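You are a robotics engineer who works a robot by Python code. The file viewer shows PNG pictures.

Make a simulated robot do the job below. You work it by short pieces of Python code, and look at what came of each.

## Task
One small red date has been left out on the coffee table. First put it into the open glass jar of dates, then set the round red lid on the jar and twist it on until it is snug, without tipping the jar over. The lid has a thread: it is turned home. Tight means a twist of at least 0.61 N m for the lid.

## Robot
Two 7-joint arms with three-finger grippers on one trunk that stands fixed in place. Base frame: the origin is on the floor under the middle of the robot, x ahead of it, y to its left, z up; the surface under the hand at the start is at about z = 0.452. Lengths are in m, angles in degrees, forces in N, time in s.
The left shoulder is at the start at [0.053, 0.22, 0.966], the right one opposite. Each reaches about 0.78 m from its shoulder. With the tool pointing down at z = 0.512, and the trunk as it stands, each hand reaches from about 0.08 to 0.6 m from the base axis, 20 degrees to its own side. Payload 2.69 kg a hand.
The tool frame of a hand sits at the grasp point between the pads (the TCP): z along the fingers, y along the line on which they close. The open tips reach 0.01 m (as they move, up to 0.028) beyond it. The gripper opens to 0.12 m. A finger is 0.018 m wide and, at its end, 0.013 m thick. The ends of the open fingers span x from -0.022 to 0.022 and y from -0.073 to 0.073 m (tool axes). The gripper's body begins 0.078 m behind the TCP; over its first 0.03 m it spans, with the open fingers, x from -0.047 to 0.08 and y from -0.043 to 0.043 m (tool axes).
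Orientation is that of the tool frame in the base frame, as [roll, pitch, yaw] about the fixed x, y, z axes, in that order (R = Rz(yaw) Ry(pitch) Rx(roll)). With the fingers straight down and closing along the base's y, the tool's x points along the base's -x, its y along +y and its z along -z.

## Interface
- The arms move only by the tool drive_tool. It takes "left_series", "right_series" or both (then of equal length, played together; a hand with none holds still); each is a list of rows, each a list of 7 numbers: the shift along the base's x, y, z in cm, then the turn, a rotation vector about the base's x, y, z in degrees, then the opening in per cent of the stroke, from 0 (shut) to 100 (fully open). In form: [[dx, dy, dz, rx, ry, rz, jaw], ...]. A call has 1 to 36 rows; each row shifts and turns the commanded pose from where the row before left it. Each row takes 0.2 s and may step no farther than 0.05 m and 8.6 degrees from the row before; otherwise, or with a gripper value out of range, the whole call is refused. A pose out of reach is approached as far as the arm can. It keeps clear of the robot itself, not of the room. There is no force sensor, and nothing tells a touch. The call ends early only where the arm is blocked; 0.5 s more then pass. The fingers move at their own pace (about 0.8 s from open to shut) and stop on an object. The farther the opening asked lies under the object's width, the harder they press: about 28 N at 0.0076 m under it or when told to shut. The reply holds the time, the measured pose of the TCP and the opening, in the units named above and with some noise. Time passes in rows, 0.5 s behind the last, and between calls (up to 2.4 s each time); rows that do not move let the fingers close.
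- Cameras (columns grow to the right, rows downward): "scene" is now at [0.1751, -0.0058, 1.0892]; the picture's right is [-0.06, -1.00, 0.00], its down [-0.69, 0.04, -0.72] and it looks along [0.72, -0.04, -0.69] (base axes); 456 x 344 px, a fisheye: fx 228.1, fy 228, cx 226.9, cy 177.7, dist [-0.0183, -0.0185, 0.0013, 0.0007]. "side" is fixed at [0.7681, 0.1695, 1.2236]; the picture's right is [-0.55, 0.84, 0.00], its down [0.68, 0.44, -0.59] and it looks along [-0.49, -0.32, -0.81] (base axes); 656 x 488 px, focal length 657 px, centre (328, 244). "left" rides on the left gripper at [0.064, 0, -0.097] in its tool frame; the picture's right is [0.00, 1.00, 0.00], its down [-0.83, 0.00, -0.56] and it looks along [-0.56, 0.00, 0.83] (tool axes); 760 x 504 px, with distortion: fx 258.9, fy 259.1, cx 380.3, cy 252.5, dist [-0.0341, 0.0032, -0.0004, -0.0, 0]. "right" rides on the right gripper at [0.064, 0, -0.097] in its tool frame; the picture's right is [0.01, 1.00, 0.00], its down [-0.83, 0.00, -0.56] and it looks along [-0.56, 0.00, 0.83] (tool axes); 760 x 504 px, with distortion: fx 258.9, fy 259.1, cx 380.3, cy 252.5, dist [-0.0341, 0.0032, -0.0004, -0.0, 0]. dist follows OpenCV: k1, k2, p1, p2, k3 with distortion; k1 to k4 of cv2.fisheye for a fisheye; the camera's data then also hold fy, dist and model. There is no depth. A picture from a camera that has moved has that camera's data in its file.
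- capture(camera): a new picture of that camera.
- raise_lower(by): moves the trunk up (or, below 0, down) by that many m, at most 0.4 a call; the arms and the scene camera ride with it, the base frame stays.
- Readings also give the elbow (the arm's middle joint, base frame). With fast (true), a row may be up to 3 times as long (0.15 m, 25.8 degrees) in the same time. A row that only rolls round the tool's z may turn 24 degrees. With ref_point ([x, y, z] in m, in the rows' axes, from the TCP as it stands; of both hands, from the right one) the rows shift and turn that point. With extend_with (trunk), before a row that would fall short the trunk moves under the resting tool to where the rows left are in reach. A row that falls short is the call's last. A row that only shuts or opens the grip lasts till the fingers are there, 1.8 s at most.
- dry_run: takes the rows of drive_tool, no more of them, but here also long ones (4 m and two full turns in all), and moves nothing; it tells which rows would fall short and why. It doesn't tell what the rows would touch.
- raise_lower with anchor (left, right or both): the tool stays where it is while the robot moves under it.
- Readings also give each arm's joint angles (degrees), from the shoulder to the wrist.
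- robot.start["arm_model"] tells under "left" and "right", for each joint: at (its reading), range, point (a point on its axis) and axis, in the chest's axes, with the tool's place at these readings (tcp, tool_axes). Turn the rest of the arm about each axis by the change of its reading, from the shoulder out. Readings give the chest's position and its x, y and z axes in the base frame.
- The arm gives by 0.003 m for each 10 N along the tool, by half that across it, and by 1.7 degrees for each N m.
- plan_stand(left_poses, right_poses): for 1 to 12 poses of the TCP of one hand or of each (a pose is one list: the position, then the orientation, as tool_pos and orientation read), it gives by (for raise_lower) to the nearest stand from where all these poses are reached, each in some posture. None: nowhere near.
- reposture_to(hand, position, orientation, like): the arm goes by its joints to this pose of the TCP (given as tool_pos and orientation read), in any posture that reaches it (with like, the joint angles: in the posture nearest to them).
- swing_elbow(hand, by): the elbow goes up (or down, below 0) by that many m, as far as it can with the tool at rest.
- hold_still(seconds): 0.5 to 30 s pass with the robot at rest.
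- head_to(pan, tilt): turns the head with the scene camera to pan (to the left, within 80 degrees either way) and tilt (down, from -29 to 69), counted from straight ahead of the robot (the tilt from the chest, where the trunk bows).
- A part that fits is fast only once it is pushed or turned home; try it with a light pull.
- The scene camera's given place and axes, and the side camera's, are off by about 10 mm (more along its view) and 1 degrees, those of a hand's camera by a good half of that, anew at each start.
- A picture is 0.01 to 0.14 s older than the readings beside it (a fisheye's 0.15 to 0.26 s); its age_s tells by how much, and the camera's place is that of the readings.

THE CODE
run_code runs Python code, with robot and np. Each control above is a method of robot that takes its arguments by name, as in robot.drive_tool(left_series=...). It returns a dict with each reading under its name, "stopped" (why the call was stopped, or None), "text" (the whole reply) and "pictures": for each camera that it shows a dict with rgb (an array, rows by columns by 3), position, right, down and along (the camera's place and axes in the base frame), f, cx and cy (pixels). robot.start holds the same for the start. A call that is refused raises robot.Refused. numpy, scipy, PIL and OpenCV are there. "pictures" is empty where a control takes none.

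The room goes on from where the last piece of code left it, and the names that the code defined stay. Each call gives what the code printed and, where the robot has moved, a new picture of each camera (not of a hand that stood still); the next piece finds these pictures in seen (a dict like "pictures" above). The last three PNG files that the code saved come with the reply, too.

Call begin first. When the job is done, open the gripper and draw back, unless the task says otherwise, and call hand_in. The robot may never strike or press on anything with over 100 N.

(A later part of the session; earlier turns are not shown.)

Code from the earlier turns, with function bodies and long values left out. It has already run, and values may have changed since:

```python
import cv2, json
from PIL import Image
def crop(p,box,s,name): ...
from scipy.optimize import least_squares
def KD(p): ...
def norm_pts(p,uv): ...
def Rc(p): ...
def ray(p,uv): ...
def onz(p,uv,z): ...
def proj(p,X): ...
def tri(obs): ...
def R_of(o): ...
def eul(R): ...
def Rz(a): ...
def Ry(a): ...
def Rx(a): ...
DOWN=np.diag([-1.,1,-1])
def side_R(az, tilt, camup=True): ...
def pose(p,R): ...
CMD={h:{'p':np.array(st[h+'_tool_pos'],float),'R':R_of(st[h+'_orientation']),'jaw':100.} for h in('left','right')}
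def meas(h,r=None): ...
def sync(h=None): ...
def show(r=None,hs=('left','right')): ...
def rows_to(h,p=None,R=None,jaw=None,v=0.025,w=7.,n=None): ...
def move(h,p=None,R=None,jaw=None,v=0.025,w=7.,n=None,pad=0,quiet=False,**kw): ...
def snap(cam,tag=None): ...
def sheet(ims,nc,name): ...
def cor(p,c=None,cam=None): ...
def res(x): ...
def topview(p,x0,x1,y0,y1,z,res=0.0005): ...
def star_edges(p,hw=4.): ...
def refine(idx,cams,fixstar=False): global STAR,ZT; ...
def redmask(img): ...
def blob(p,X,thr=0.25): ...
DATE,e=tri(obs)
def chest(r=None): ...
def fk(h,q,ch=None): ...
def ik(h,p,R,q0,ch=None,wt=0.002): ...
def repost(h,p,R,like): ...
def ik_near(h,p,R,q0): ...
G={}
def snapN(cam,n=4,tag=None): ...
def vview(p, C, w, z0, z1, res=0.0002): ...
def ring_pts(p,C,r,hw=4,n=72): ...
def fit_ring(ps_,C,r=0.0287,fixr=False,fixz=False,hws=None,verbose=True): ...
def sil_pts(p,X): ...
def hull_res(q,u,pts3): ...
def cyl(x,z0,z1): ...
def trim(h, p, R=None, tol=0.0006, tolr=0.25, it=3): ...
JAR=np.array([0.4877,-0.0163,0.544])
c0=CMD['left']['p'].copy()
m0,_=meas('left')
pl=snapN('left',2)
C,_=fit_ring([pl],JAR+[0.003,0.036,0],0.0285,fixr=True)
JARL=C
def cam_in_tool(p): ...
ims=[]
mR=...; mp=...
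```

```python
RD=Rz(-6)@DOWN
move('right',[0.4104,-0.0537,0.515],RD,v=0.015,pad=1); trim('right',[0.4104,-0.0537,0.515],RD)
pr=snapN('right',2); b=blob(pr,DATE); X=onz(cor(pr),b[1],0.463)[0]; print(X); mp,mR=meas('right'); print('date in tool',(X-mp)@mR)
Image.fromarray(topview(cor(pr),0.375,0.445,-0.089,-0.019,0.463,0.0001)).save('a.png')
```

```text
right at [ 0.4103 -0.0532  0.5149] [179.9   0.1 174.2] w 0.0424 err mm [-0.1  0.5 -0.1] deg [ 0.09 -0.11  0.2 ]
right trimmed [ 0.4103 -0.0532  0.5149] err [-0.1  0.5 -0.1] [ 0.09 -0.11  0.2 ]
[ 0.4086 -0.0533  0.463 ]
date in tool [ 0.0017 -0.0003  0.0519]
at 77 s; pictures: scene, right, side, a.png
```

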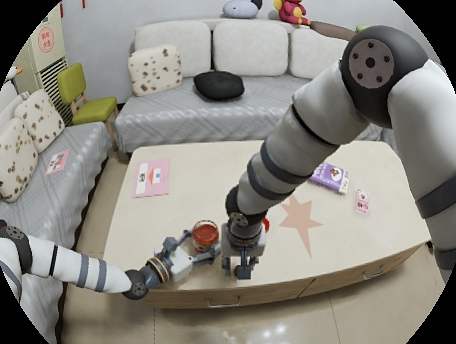

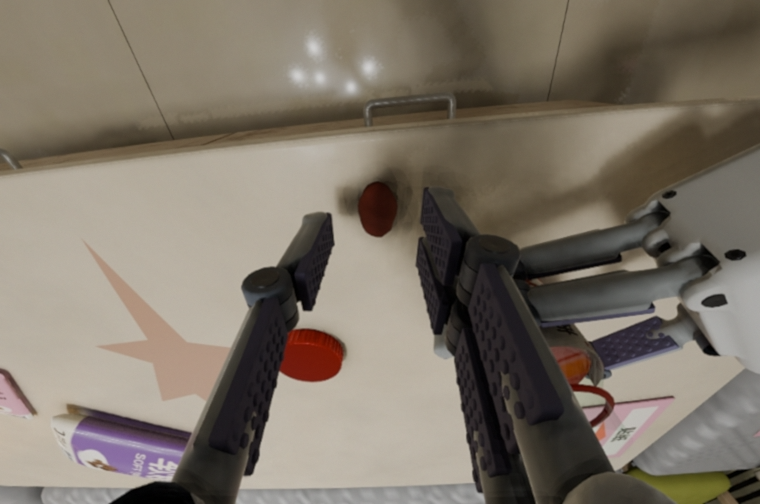

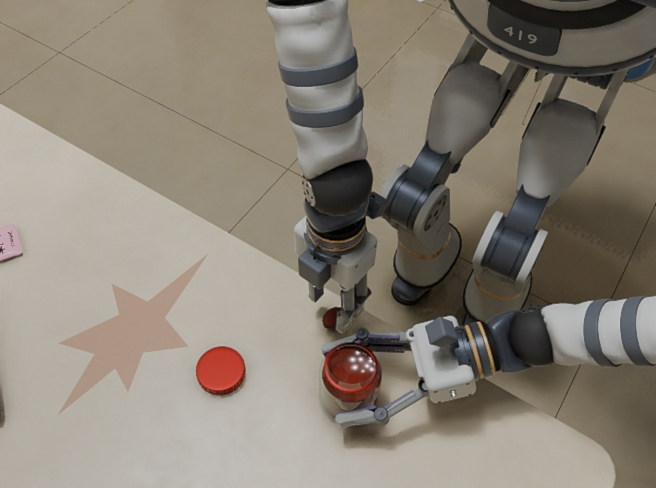

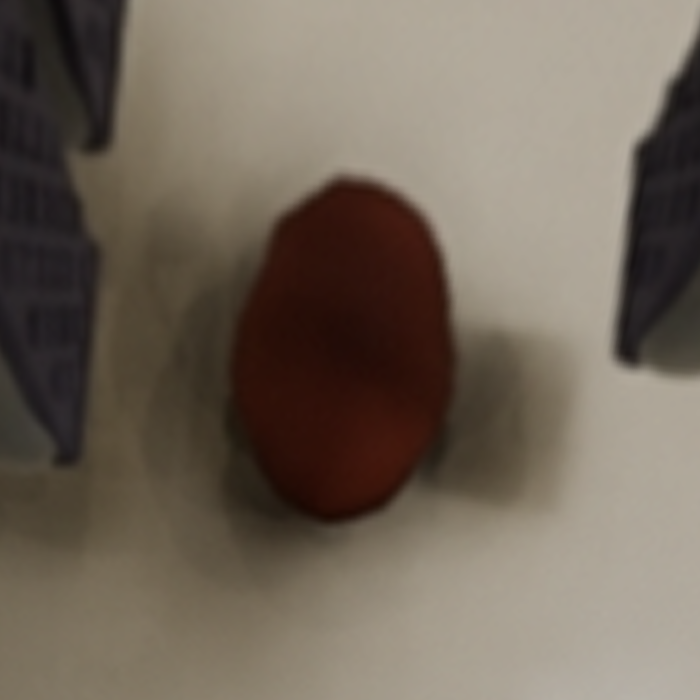

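```python
move('right',[0.4102,-0.0535,0.489],v=0.008,pad=1); trim('right',[0.4102,-0.0535,0.4845],RD,tol=0.0008)
move('right',jaw=22,n=1); move('right',jaw=17,n=1); move('right',jaw=13.5,n=1,pad=2)
a=snap('right')['rgb']
move('right',CMD['right']['p']+[0,0,0.03],v=0.008,pad=1)
Image.fromarray(a).save('a.png')
```

```text
right at [ 0.4092 -0.0526  0.489 ] [179.9   0.1 174.3] w 0.0424 err mm [-1.   0.9  0. ] deg [ 0.09 -0.11  0.3 ]
right trimmed [ 0.4108 -0.053   0.4849] err [0.6 0.5 0.4] [-0.01 -0.1  -0.2 ]
right at [ 0.4109 -0.0529  0.4848] [-180.    -0.4  173.8] w 0.0262 err mm [-0.3  0.2  0.7] deg [ 0.11  0.23 -0.2 ]
right at [ 0.411  -0.0529  0.4849] [-180.    -0.4  173.8] w 0.0214 err mm [-0.2  0.2  0.8] deg [ 0.11  0.23 -0.2 ]
right at [ 0.411  -0.0529  0.4848] [-180.    -0.4  173.8] w 0.0214 err mm [-0.2  0.2  0.7] deg [ 0.11  0.23 -0.2 ]
right at [ 0.4122 -0.0528  0.5157] [-180.    -0.4  173.8] w 0.0214 err mm [1.  0.3 1.6] deg [ 0.11  0.23 -0.2 ]
at 83 s; pictures: scene, right, side, a.png
```

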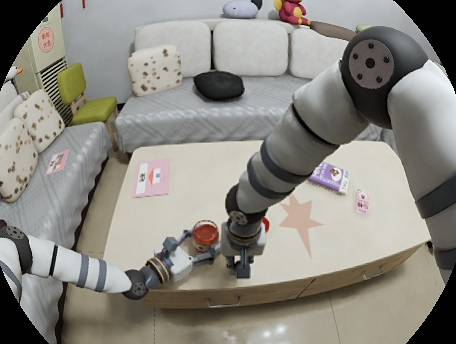

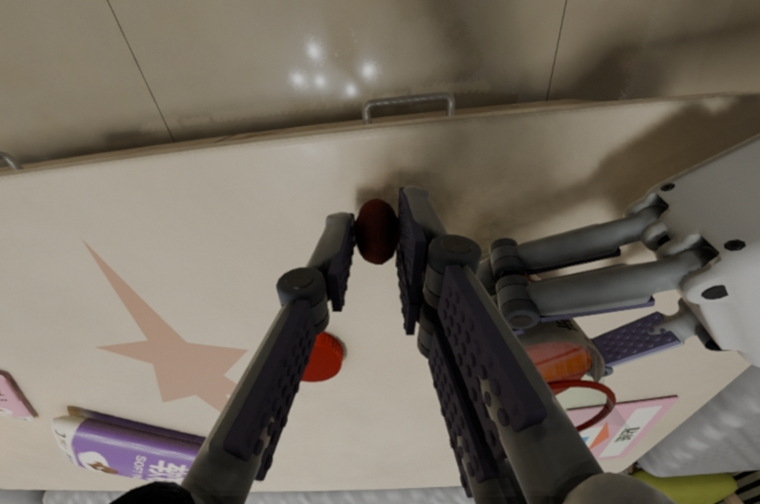

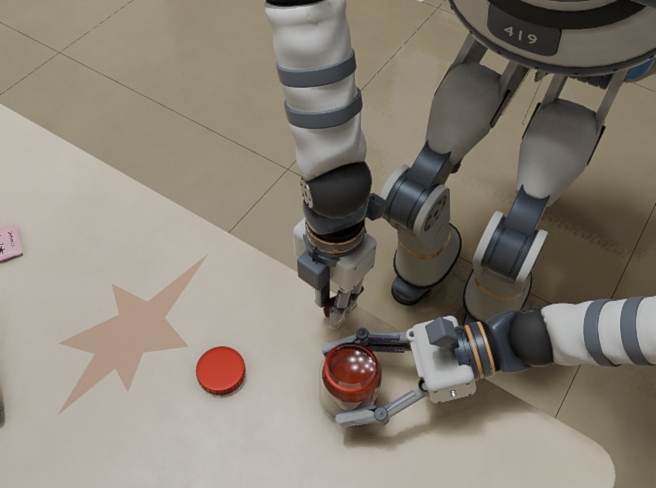

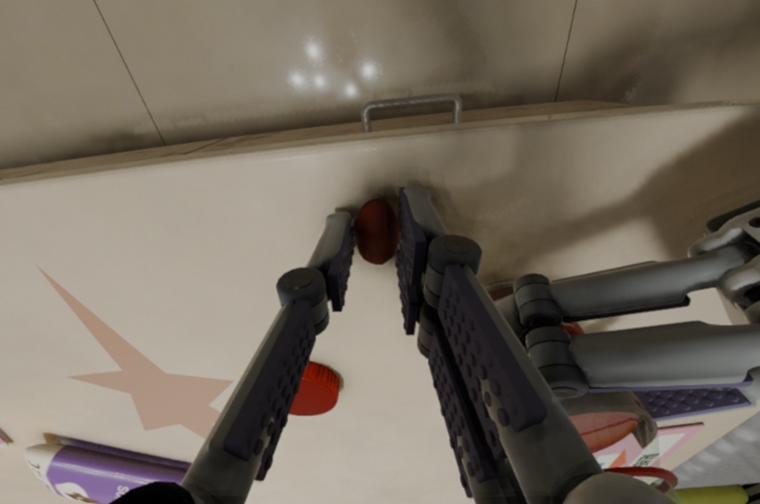

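```python
move('right',[0.411,-0.053,0.615],v=0.02)
move('right',[0.4918,0.0188,0.615],RD,v=0.015,pad=1); trim('right',[0.4918,0.0188,0.60],RD) if False else None
move('right',[0.4918,0.0188,0.598],RD,v=0.006,pad=1); trim('right',[0.4918,0.0188,0.598],RD)
pr=snapN('right',2); pl=snapN('left',3)
Cr,_=fit_ring([pr],JARL,0.0285,fixr=True,fixz=True)
Cl,_=fit_ring([pl],JARL,0.0285,fixr=True)
Image.fromarray(vview(pl,JARL,0.05,0.51,0.61,0.000125)).save('a.png')
crop(pr,(300,150,460,320),5,'b.png')
```

```text
right at [ 0.4112 -0.0542  0.6152] [-180.    -0.4  173.7] w 0.0214 err mm [ 0.2 -1.2  0.2] deg [ 0.11  0.23 -0.3 ]
right at [0.4942 0.0185 0.6132] [-179.7    0.   173.8] w 0.0214 err mm [ 2.4 -0.3 -1.8] deg [-0.3   0.03 -0.2 ]
right at [0.4934 0.0187 0.5976] [-179.7    0.   173.8] w 0.0214 err mm [ 1.6 -0.1 -0.4] deg [-0.3   0.03 -0.2 ]
right trimmed [0.4909 0.0183 0.598 ] err [-0.9 -0.5  0. ] [-0.23 -0.28 -0.2 ]
ring [0.4927 0.0179 0.5435] 0.0285 n [] rms 0.0
ring [0.4927 0.0179 0.5434] 0.0285 n [37] rms 0.26
at 90 s; pictures: scene, right, side, a.png, b.png
```

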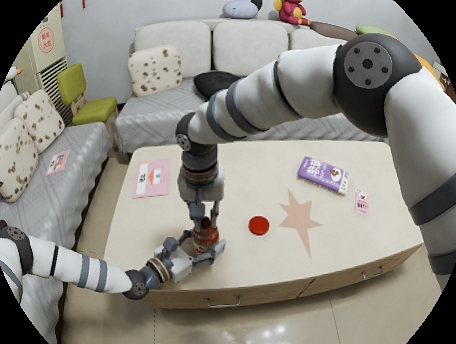

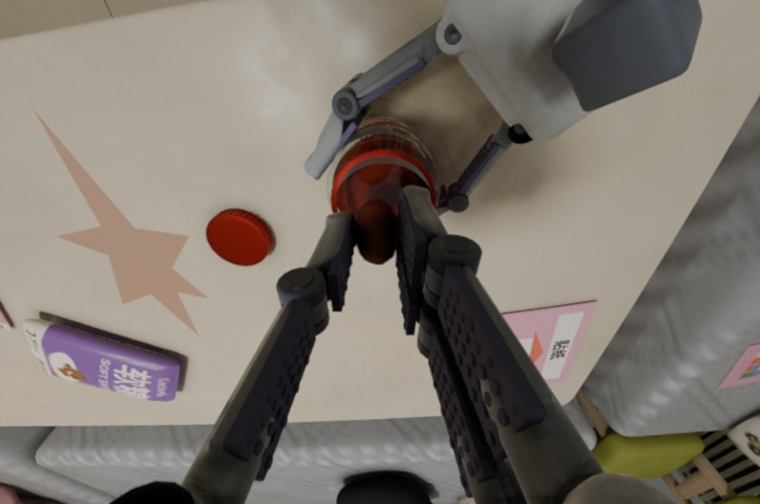

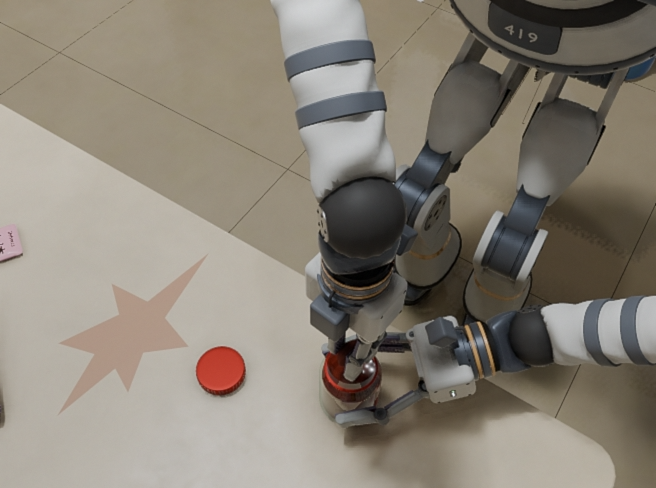

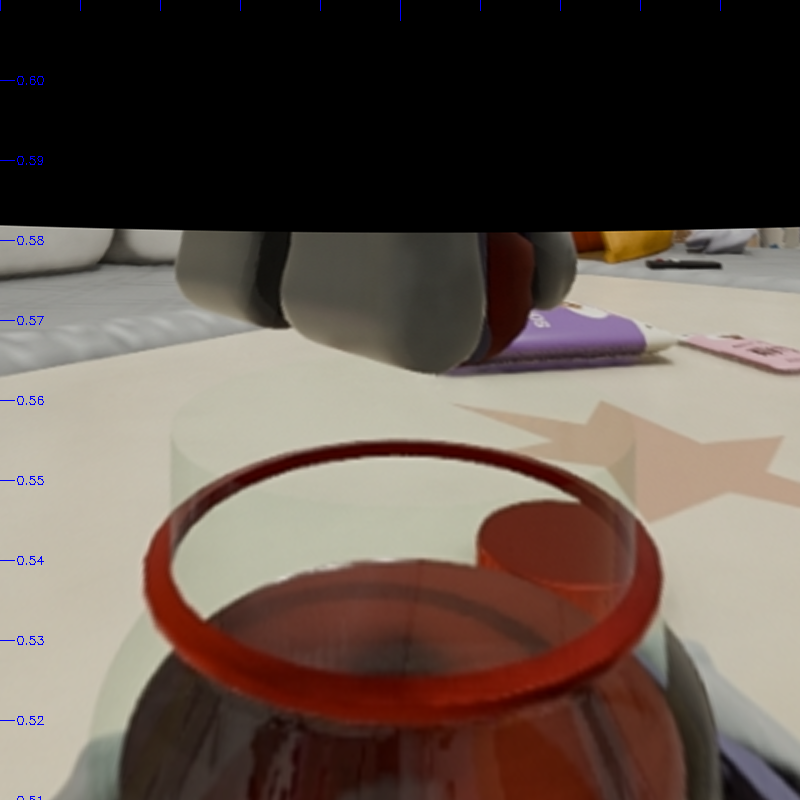

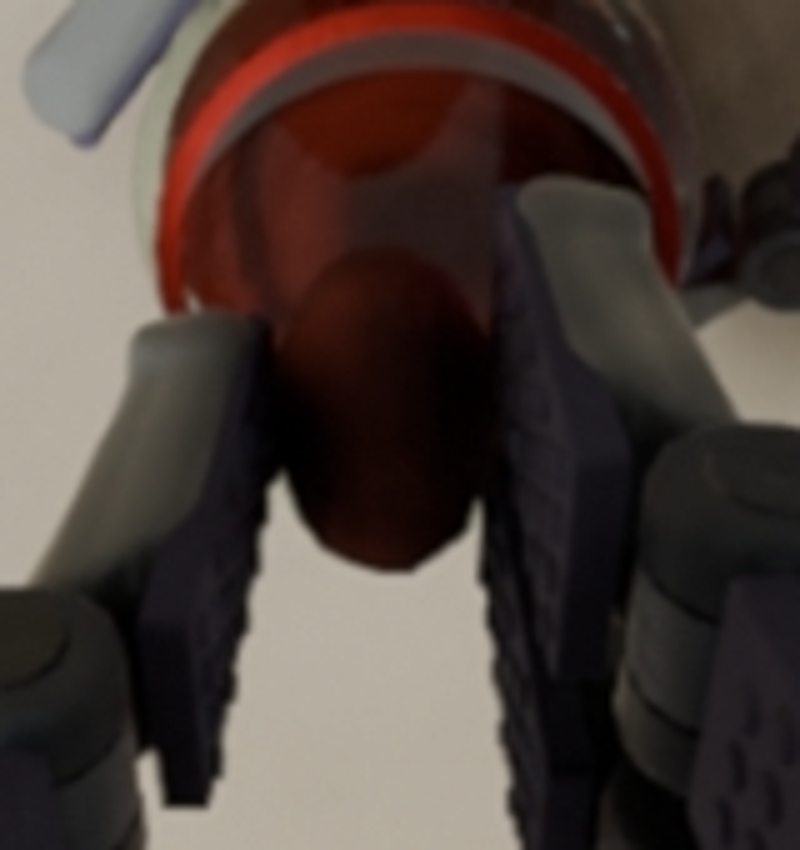

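```python
def overlay(p,circles,box,s,pts=()):
    im=cv2.resize(p['rgb'][box[1]:box[3],box[0]:box[2]],None,fx=s,fy=s,interpolation=cv2.INTER_CUBIC); th=np.linspace(0,2*np.pi,120)
    for C,r,col in circles:
        u=(proj(cor(p),np.array(C)+r*np.c_[np.cos(th),np.sin(th),0*th])-box[:2]+0.5)*s
        for a in u: cv2.circle(im,tuple(a.round().astype(int)),1,col,-1)
    for X,col in pts:
        u=(proj(cor(p),X)[0]-box[:2]+0.5)*s; cv2.drawMarker(im,tuple(u.round().astype(int)),col,0,14)
    return im
mp,mR=meas('right')
Image.fromarray(overlay(pr,[(JARL,0.0285,(0,255,0))],(310,110,460,280),6,[(mp+mR@[0,0,0.022],(0,255,255))])).save('a.png')
b=blob(pr,[0.549,-0.13,0.465]); u=sil_pts(pr,[0.549,-0.13,0.465])
s=least_squares(lambda x:hull_res(cor(pr),u,cyl([x[0],x[1],0.0303],0.4529,0.4652)),[0.549,-0.13],x_scale=0.001,diff_step=1e-4); print('lid seen from here',s.x)
Image.fromarray(topview(cor(pr),0.44,0.54,-0.03,0.07,0.5435,0.000125)).save('b.png')
```

```text
lid seen from here [ 0.5483 -0.1275]
at 90 s; pictures: a.png, b.png
```

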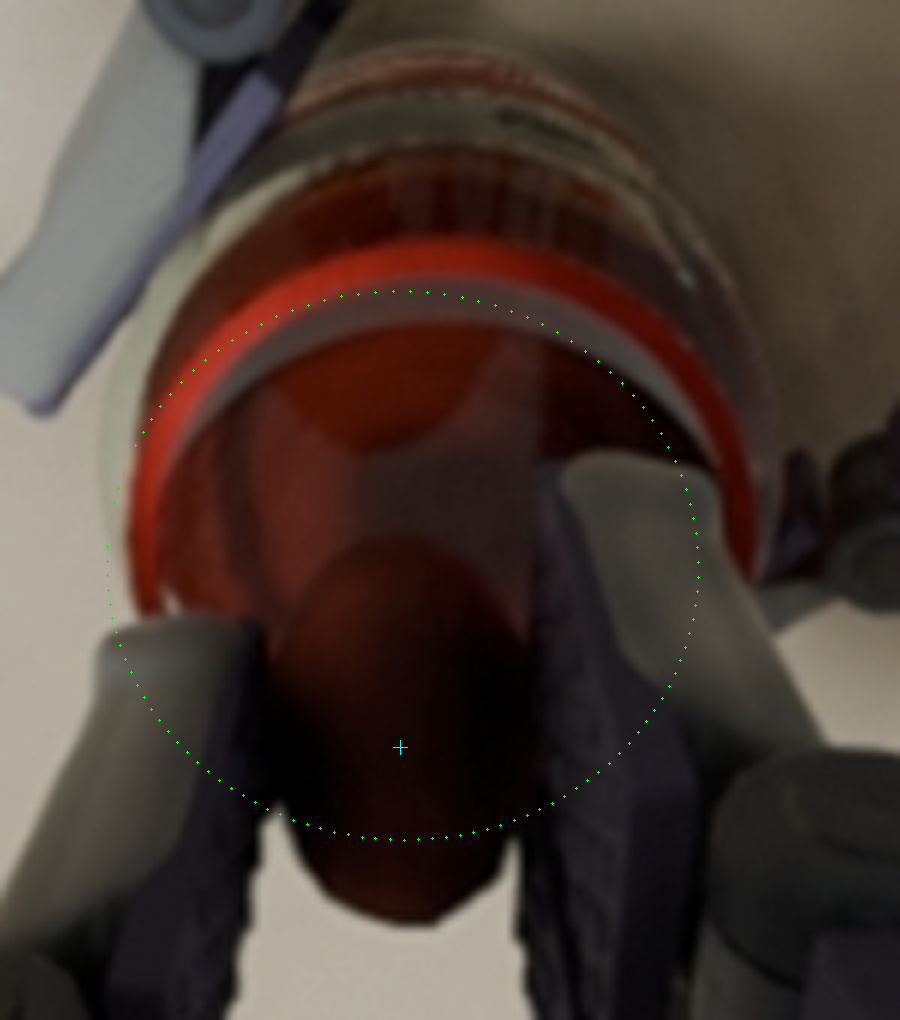

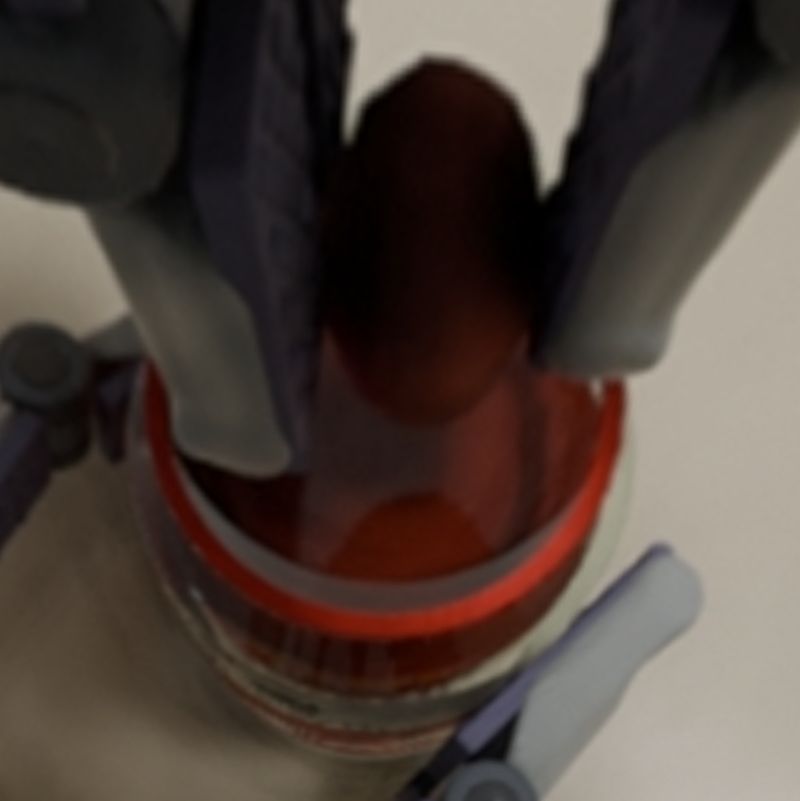

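```python
JARR=np.array([0.4902,0.0217,0.5435])
trim('right',[0.4902,0.0217,0.5945],RD); trim('right',[0.4902,0.0217,0.591],RD,tol=0.0009)
a=snap('left')['rgb']; b=snap('right')['rgb']
move('right',jaw=21,n=1); move('right',jaw=30,n=1,pad=3)
c=snap('left')['rgb']; d=snap('right')['rgb']
move('right',CMD['right']['p']+[0,0,0.04],jaw=30,v=0.01); move('right',jaw=70,n=1,pad=2)
pl=snapN('left',3); pr=snapN('right',3)
sheet([a,b,c,d],2,'a.png'); Image.fromarray(vview(pl,JARL,0.05,0.48,0.58,0.000125)).save('b.png'); crop(pr,(310,90,460,240),6,'c.png')
```

```text
right trimmed [0.4906 0.0206 0.5953] err [ 0.4 -1.1  0.8] [-0.18  0.22 -0.2 ]
right trimmed [0.4904 0.0225 0.5912] err [0.2 0.8 0.2] [-0.18  0.22 -0.2 ]
right at [0.4904 0.0226 0.591 ] [-179.8   -0.3  173.8] w 0.0258 err mm [-0.6  0.7  0.8] deg [-0.17  0.24  0.04]
right at [0.4917 0.0223 0.5899] [-179.8   -0.3  173.8] w 0.0356 err mm [ 0.7  0.4 -0.3] deg [-0.17  0.24  0.04]
right at [0.4918 0.023  0.6293] [-179.9   -0.3  174. ] w 0.0356 err mm [ 0.8  1.1 -0.9] deg [-0.08  0.23  0.24]
right at [0.4919 0.023  0.6291] [-179.8   -0.3  173.8] w 0.0836 err mm [ 0.9  1.1 -1.1] deg [-0.17  0.24  0.04]
at 100 s; pictures: scene, right, side, a.png, b.png, c.png
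```

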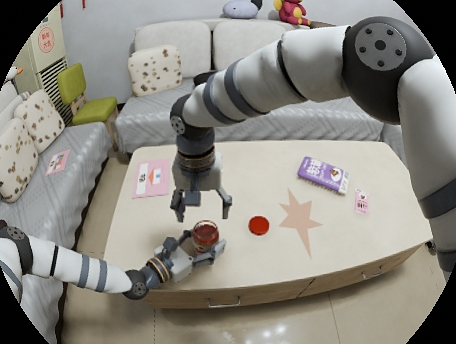

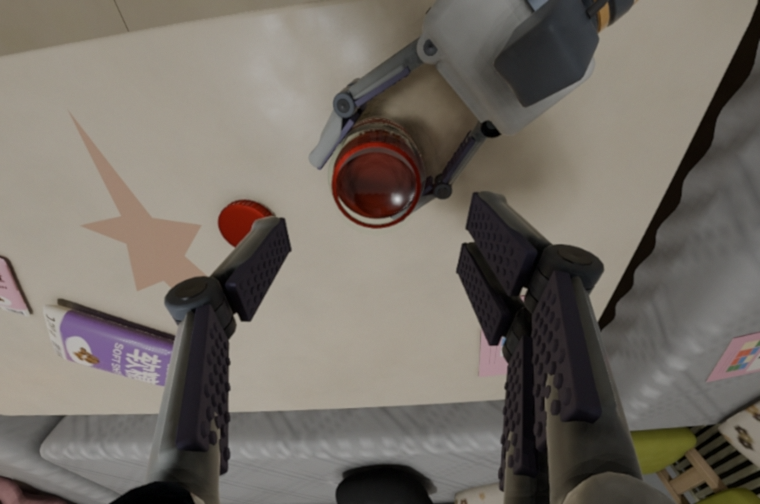

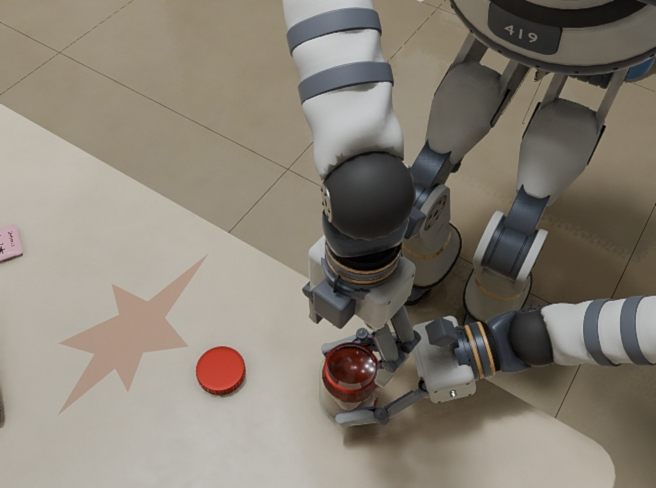

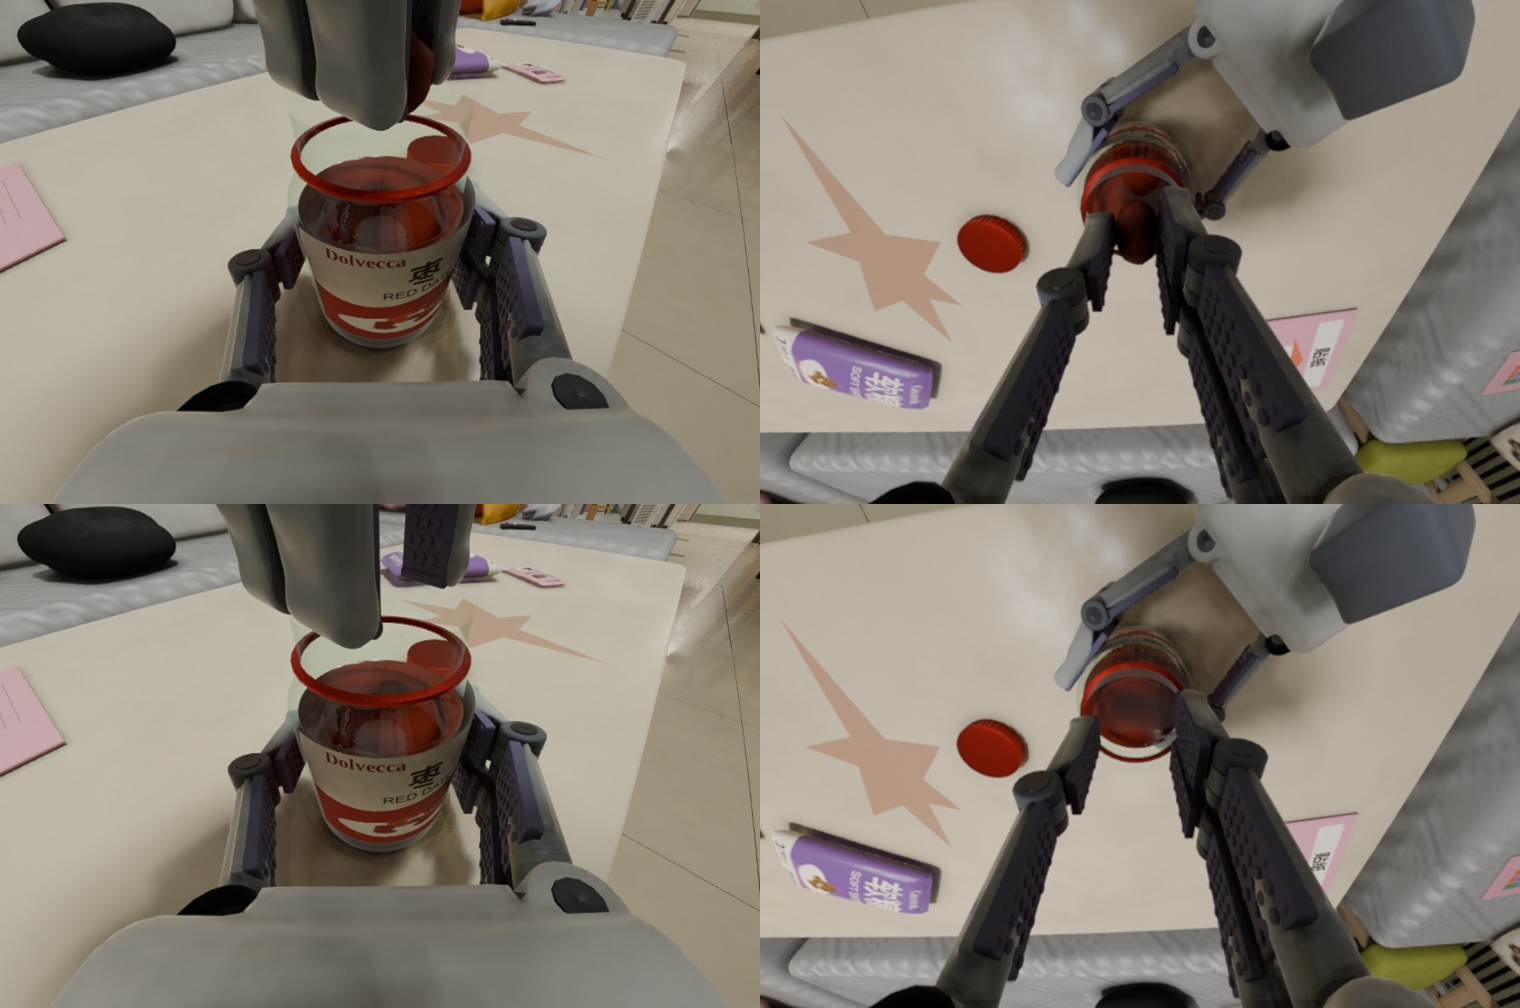

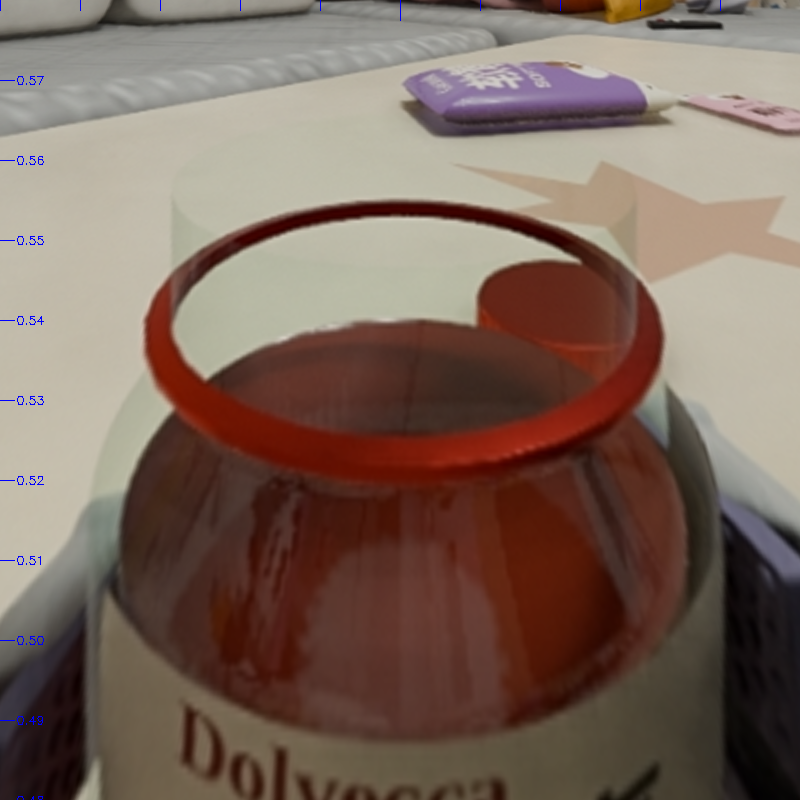

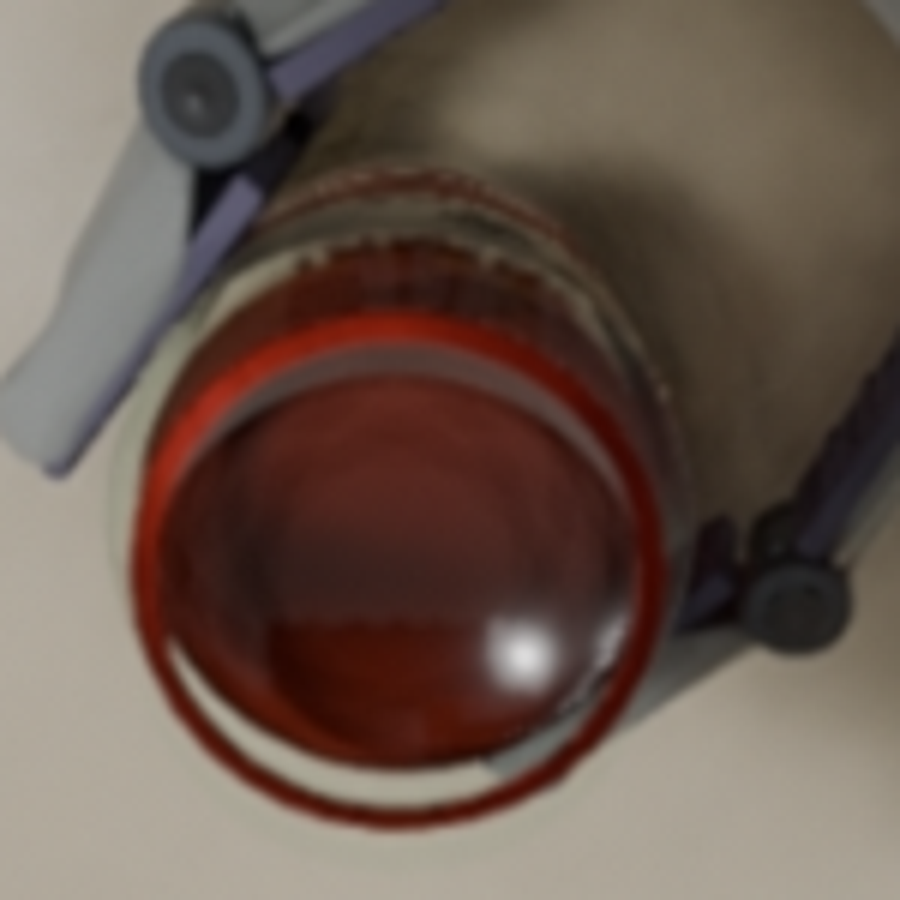

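```python
Cr,_=fit_ring([pr],JARR,0.0285,fixr=True)
for z in (0.585,0.595,0.605):
    X=onz(cor(pr),[(495,62),(524,106),(508,84)],z); print(z,np.linalg.norm(X[:,:2]-Cr[:2],axis=1))
RV=[pr]; ims=[]
for yaw in (55,110,55,-5,-65,-125):
    rows,_,_,_=rows_to('right',[0.4905,0.0215,0.632],Rz(yaw)@DOWN); d=robot.dry_run(right_series=rows)['text']
    if 'short' in d: print(yaw,d); break
    r=move('right',[0.4905,0.0215,0.632],Rz(yaw)@DOWN,jaw=70,w=8,pad=2); p=snapN('right',2); RV.append(p); ims.append(p['rgb'])
    print(yaw,r['right_joint angles']); fit_ring([p],JARR,0.0285,fixr=True)
print(r['text'])
fit_ring(RV,JARR,0.0285)
sheet([ims[i] for i in (0,1,4,5)] if len(ims)==6 else ims,2,'a.png')
```

```text
ring [0.4368 0.0165 0.6517] 0.0285 n [] rms 0.0
0.585 [0.0628 0.0774 0.0686]
0.595 [0.0591 0.0725 0.0644]
0.605 [0.0554 0.0675 0.0602]
right at [0.4904 0.022  0.6312] [ 179.9   -0.3 -124.7] w 0.0836 err mm [-0.1  0.5 -0.8] deg [-0.19  0.25  0.3 ]
55 [148.4, -6.7, 46.0, 71.6, -46.4, -59.7, 0.9]
ring [0.4902 0.0217 0.5435] 0.0285 n [] rms 0.0
right at [0.4911 0.0219 0.6307] [179.9   0.2 -69.8] w 0.0836 err mm [ 0.6  0.4 -1.3] deg [0.15 0.16 0.2 ]
110 [144.0, -2.8, 53.9, 71.9, -56.4, -64.1, -49.9]
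ring [0.4902 0.0217 0.5435] 0.0285 n [] rms 0.0
right at [0.4914 0.0215 0.6302] [ 179.9    0.1 -125.1] w 0.0836 err mm [ 0.9  0.  -1.8] deg [ 0.14  0.02 -0.1 ]
55 [148.1, -6.0, 46.8, 72.0, -47.6, -59.8, 1.7]
ring [0.4902 0.0217 0.5435] 0.0285 n [] rms 0.0
right at [0.4906 0.0234 0.6302] [-180.     0.   174.9] w 0.0836 err mm [ 0.1  1.9 -1.8] deg [-0.   0.  -0.1]
-5 [153.6, -11.6, 36.8, 72.2, -33.0, -54.6, 54.6]
ring [0.4887 0.0207 0.5455] 0.0285 n [19] rms 0.1
right at [0.4911 0.0217 0.632 ] [-179.8    0.   114.9] w 0.0836 err mm [0.6 0.2 0. ] deg [-0.08  0.18 -0.1 ]
-65 [153.8, -12.1, 35.8, 72.0, -31.6, -54.5, 113.5]
ring [0.4795 0.0325 0.5743] 0.0285 n [10] rms 0.75
right at [0.4907 0.0231 0.6313] [-179.7    0.    54.7] w 0.0836 err mm [ 0.2  1.6 -0.7] deg [ 0.17  0.25 -0.3 ]
-125 [157.2, -17.8, 27.0, 71.7, -17.2, -51.6, 165.4]
ring [ 0.2768 -0.0951 -0.043 ] 0.0285 n [] rms 0.0
time_s: 111.7
left_tool_pos: [0.4884, 0.023, 0.4979]
left_orientation: [-179.7, -75.1, -47.8]
left_width: 0.0705
left_joint angles: [101.0, 32.8, 52.9, 94.8, -66.4, 41.7, 141.3]
left_elbow: [0.2969, 0.3588, 0.7522]
right_tool_pos: [0.4907, 0.0231, 0.6313]
right_orientation: [-179.7, 0.0, 54.7]
right_width: 0.0836
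right_joint angles: [157.2, -17.8, 27.0, 71.7, -17.2, -51.6, 165.4]
right_elbow: [0.3122, -0.1171, 0.9987]
right joints allow a turn about the tool's z of: [10.0, -360.0]
trunk travel left (down, up): [-0.24, 0.198]
chest position: [0.0526, 0.0002, 0.8828]
chest axes: [[0.824, 0.0, -0.5666], [0.0, 1.0, 0.0], [0.5666, 0.0, 0.824]]
head pan, tilt: [-3.6, 43.6]
ring [0.4884 0.0169 0.5223] 0.03556 n [8, 5] rms 0.33
at 112 s; pictures: scene, right, side, a.png
```

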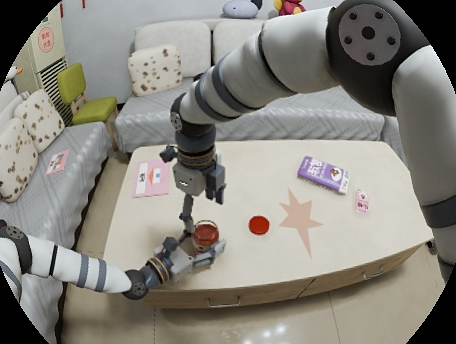

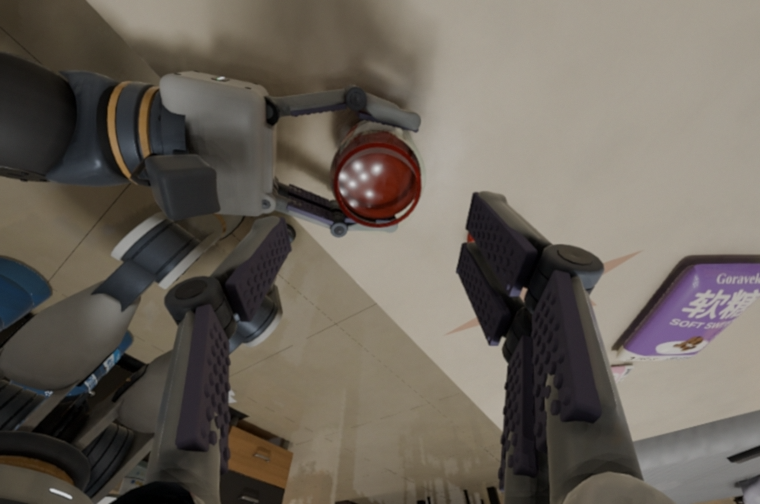

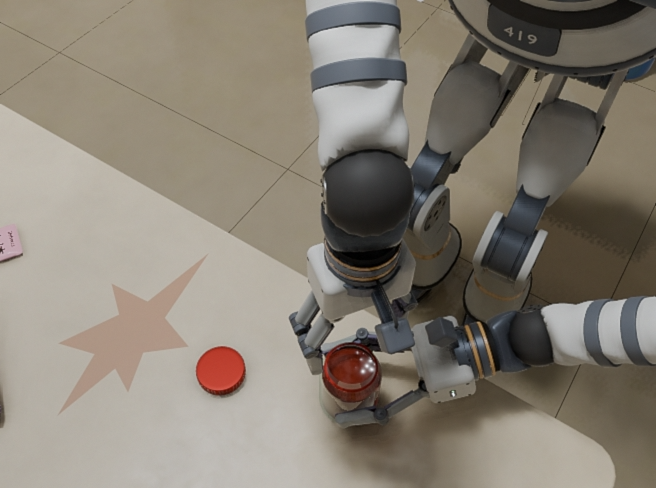

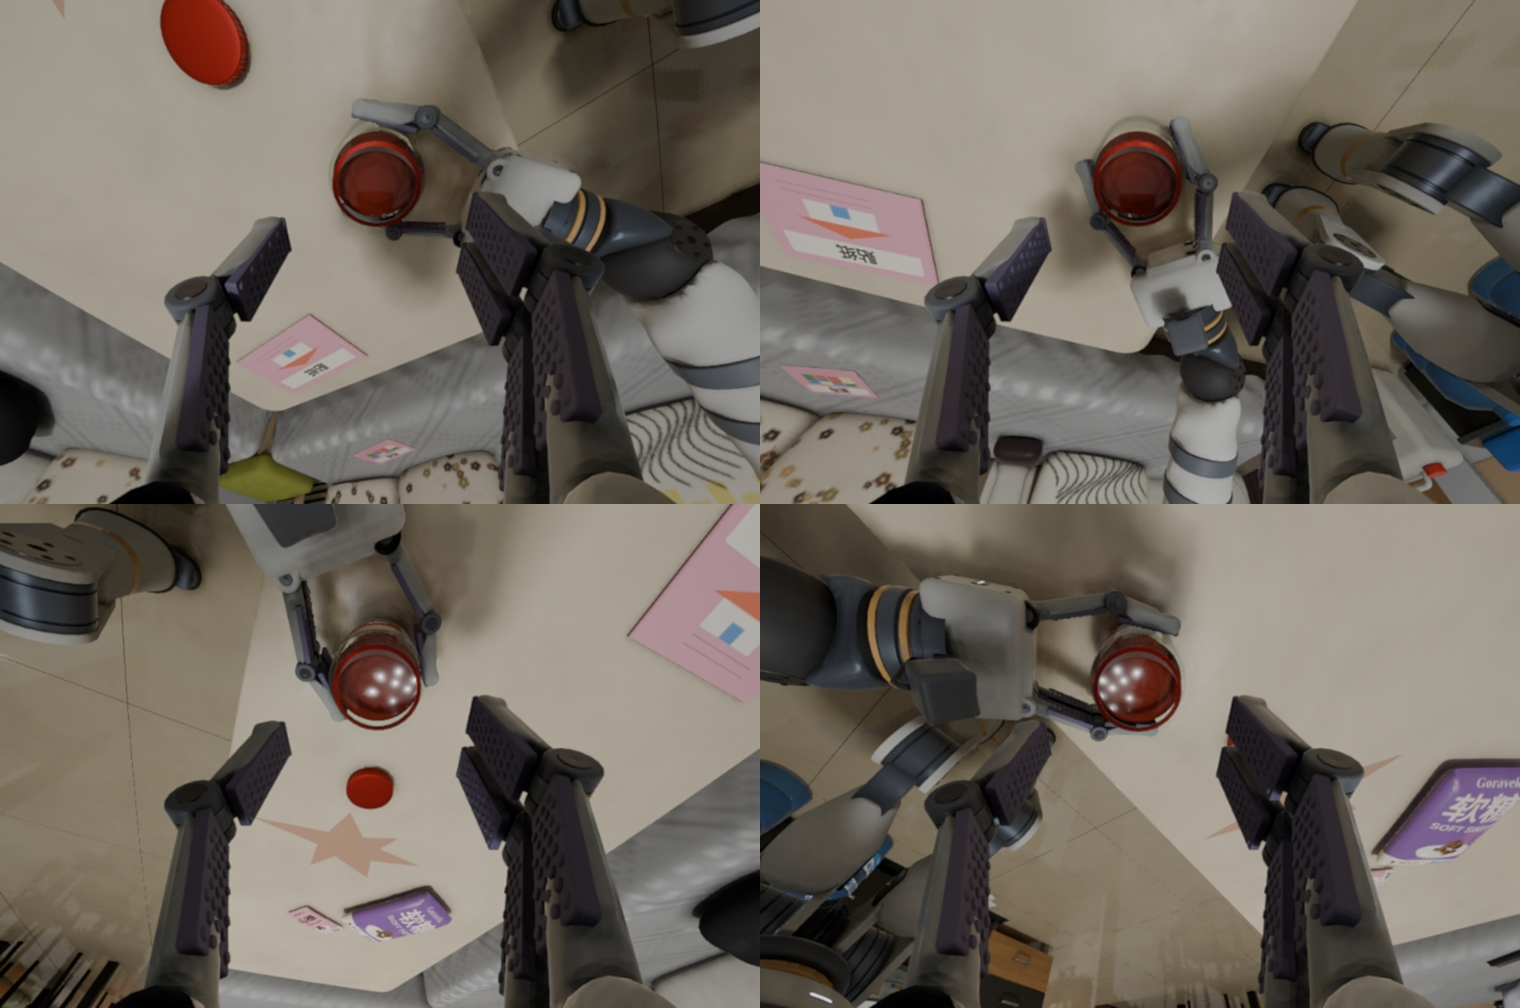

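```python
JARR=np.array([0.4905,0.0218,0.544])
sheet([overlay(p,[(JARR,0.0300,(0,255,0))],(320,120,436,240),4) for p in (RV[0],RV[1],RV[2],RV[4],RV[5],RV[6])],3,'a.png')
def grid(p,box,s,step=10):
    im=cv2.resize(p['rgb'][box[1]:box[3],box[0]:box[2]],None,fx=s,fy=s,interpolation=cv2.INTER_CUBIC)
    im=np.clip((im/255.)**0.6*255,0,255).astype(np.uint8)
    for x in range(box[0],box[2],step):
        cv2.line(im,(int((x-box[0]+.5)*s),0),(int((x-box[0]+.5)*s),8),(255,255,0),1)
        if (x-box[0])%(2*step)==0: cv2.putText(im,str(x),(int((x-box[0])*s),20),0,0.4,(255,255,0),1)
    for y in range(box[1],box[3],step):
        cv2.line(im,(0,int((y-box[1]+.5)*s)),(8,int((y-box[1]+.5)*s)),(255,255,0),1)
        if (y-box[1])%(2*step)==0: cv2.putText(im,str(y),(10,int((y-box[1]+1.5)*s)),0,0.4,(255,255,0),1)
    return im
sheet([grid(RV[0],(480,0,620,120),5),grid(RV[6],(120,120,260,240),5),grid(RV[2],(370,260,510,380),5),grid(G[50][1],(470,200,610,320),5)],2,'b.png')
```

```text
at 112 s; pictures: a.png, b.png
```

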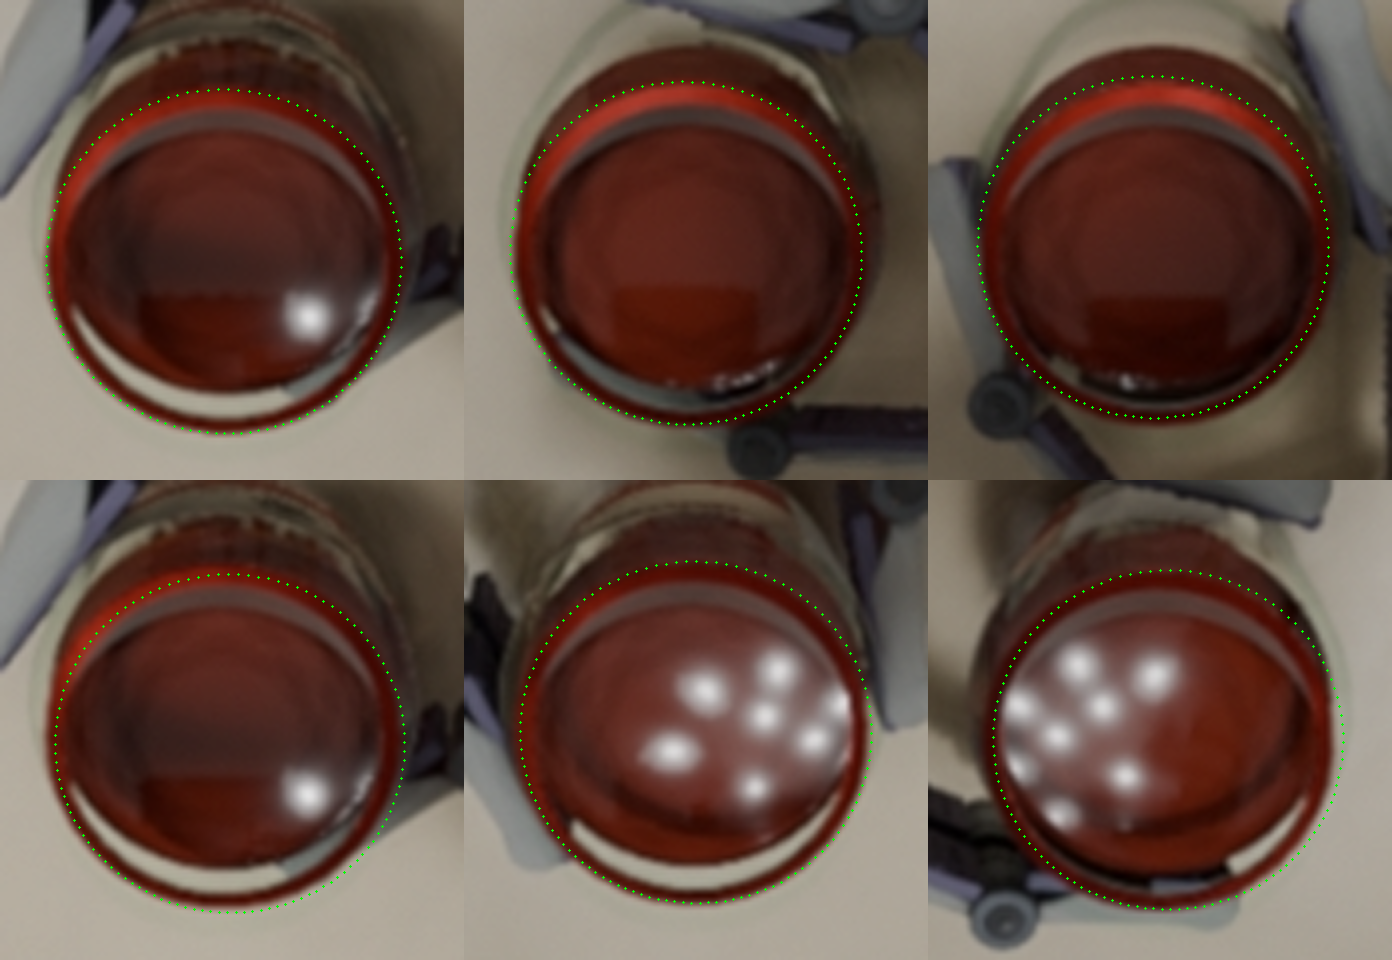

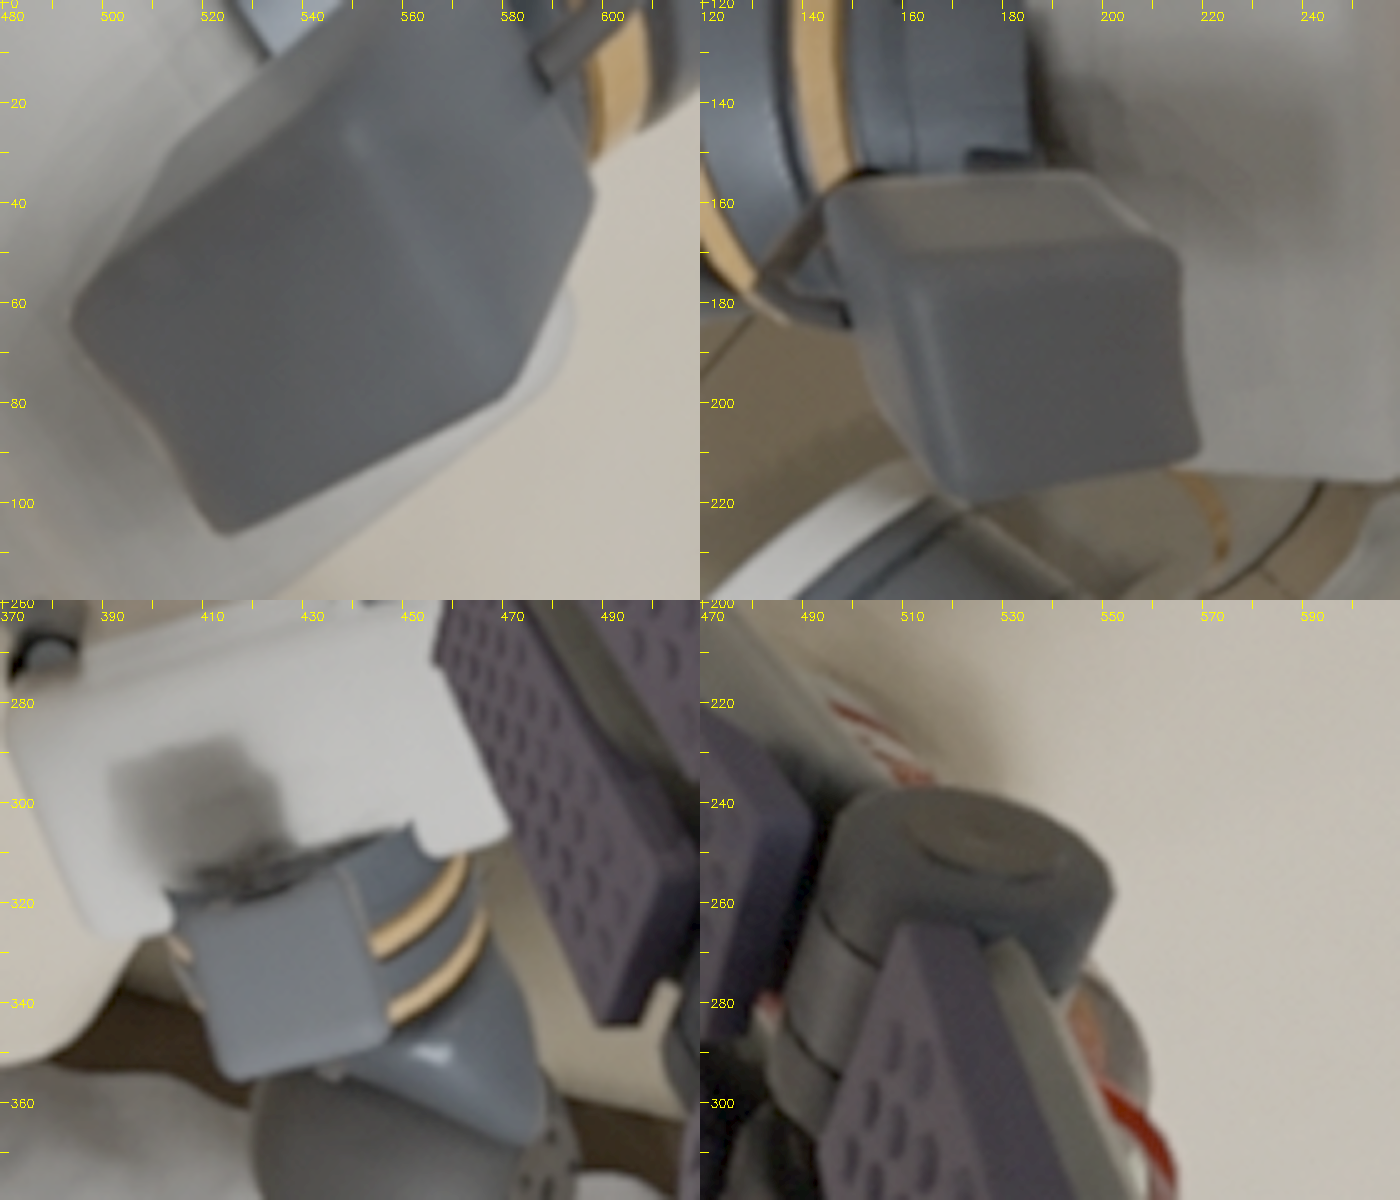

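```python
for o in (((494,63),(219,210),(436,315)),((524,106),(215,170),(406,322))):
    X,e=tri([(cor(p),u) for p,u in zip((RV[0],RV[6],RV[2]),o)]); d=X-JARR; print(X,'radius',np.hypot(*d[:2]),'az',np.degrees(np.arctan2(d[1],d[0])),np.round(e,1).tolist())
for j,uv in ((50,(552,258)),(70,(604,267))):
    q=cam_in_tool(G[j][1]); d=ray(q,uv)[0]; X=q['position']+d*(0.0225-q['position'][0])/d[0]; print(j,X,np.hypot(*X[:2]))
move('right',[0.505,-0.03,0.64],Rz(-20)@DOWN,w=8)
move('right',[0.549,-0.1295,0.62],Rz(0)@DOWN,w=8)
r=move('right',[0.549,-0.1295,0.53],Rz(0)@DOWN,v=0.015,pad=2); show()
def lid_fit(p,X0,z0=0.4529,z1=0.4655,r=0.0303):
    u=sil_pts(p,[X0[0],X0[1],z1])
    s=least_squares(lambda x:hull_res(cor(p),u,cyl([x[0],x[1],r],z0,z1)),X0[:2],x_scale=0.001,diff_step=1e-4,loss='soft_l1',f_scale=0.5); print('lid',s.x,'rms',s.fun.std().round(2),len(u)); return s.x
pr=snapN('right',2); L=lid_fit(pr,[0.549,-0.13])
```

```text
[0.4277 0.0746 0.5961] radius 0.08204516056462333 az 139.98837643425665 [[1.3, -0.3], [0.2, 0.6], [-0.2, -0.5]]
[0.4434 0.0885 0.5957] radius 0.08170761950563495 az 125.22248096877487 [[0.6, 0.0], [0.3, 0.1], [0.1, -0.1]]
50 [ 0.0225  0.0482 -0.0279] 0.05316232761082417
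70 [ 0.0225  0.0603 -0.032 ] 0.06433688290818237
right at [ 0.5042 -0.0278  0.6404] [-179.9    0.   160.4] w 0.0836 err mm [-0.8  2.2  0.4] deg [-0.09  0.03  0.4 ]
right at [ 0.547  -0.1304  0.6221] [ 180.    -0.2 -179.8] w 0.0836 err mm [-2.  -0.9  2.1] deg [-0.   0.2  0.2]
right at [ 0.55   -0.1298  0.5289] [-179.8   -0.1  180. ] w 0.0836 err mm [ 1.  -0.3 -1.1] deg [-0.2  0.1  0. ]
t 118.0 stopped None
  left [0.4883 0.023  0.4979] [-179.7  -75.1  -47.8] w 0.0705 q [101.   32.9  53.1  95.  -66.4  41.6 141.2]
  right [ 0.55   -0.1298  0.5289] [-179.8   -0.1  180. ] w 0.0836 q [133.4  10.3  41.5  64.7 -56.7 -54.2  39.3]
lid [ 0.5495 -0.1288] rms 0.24 85
at 118 s; pictures: scene, right, side
```

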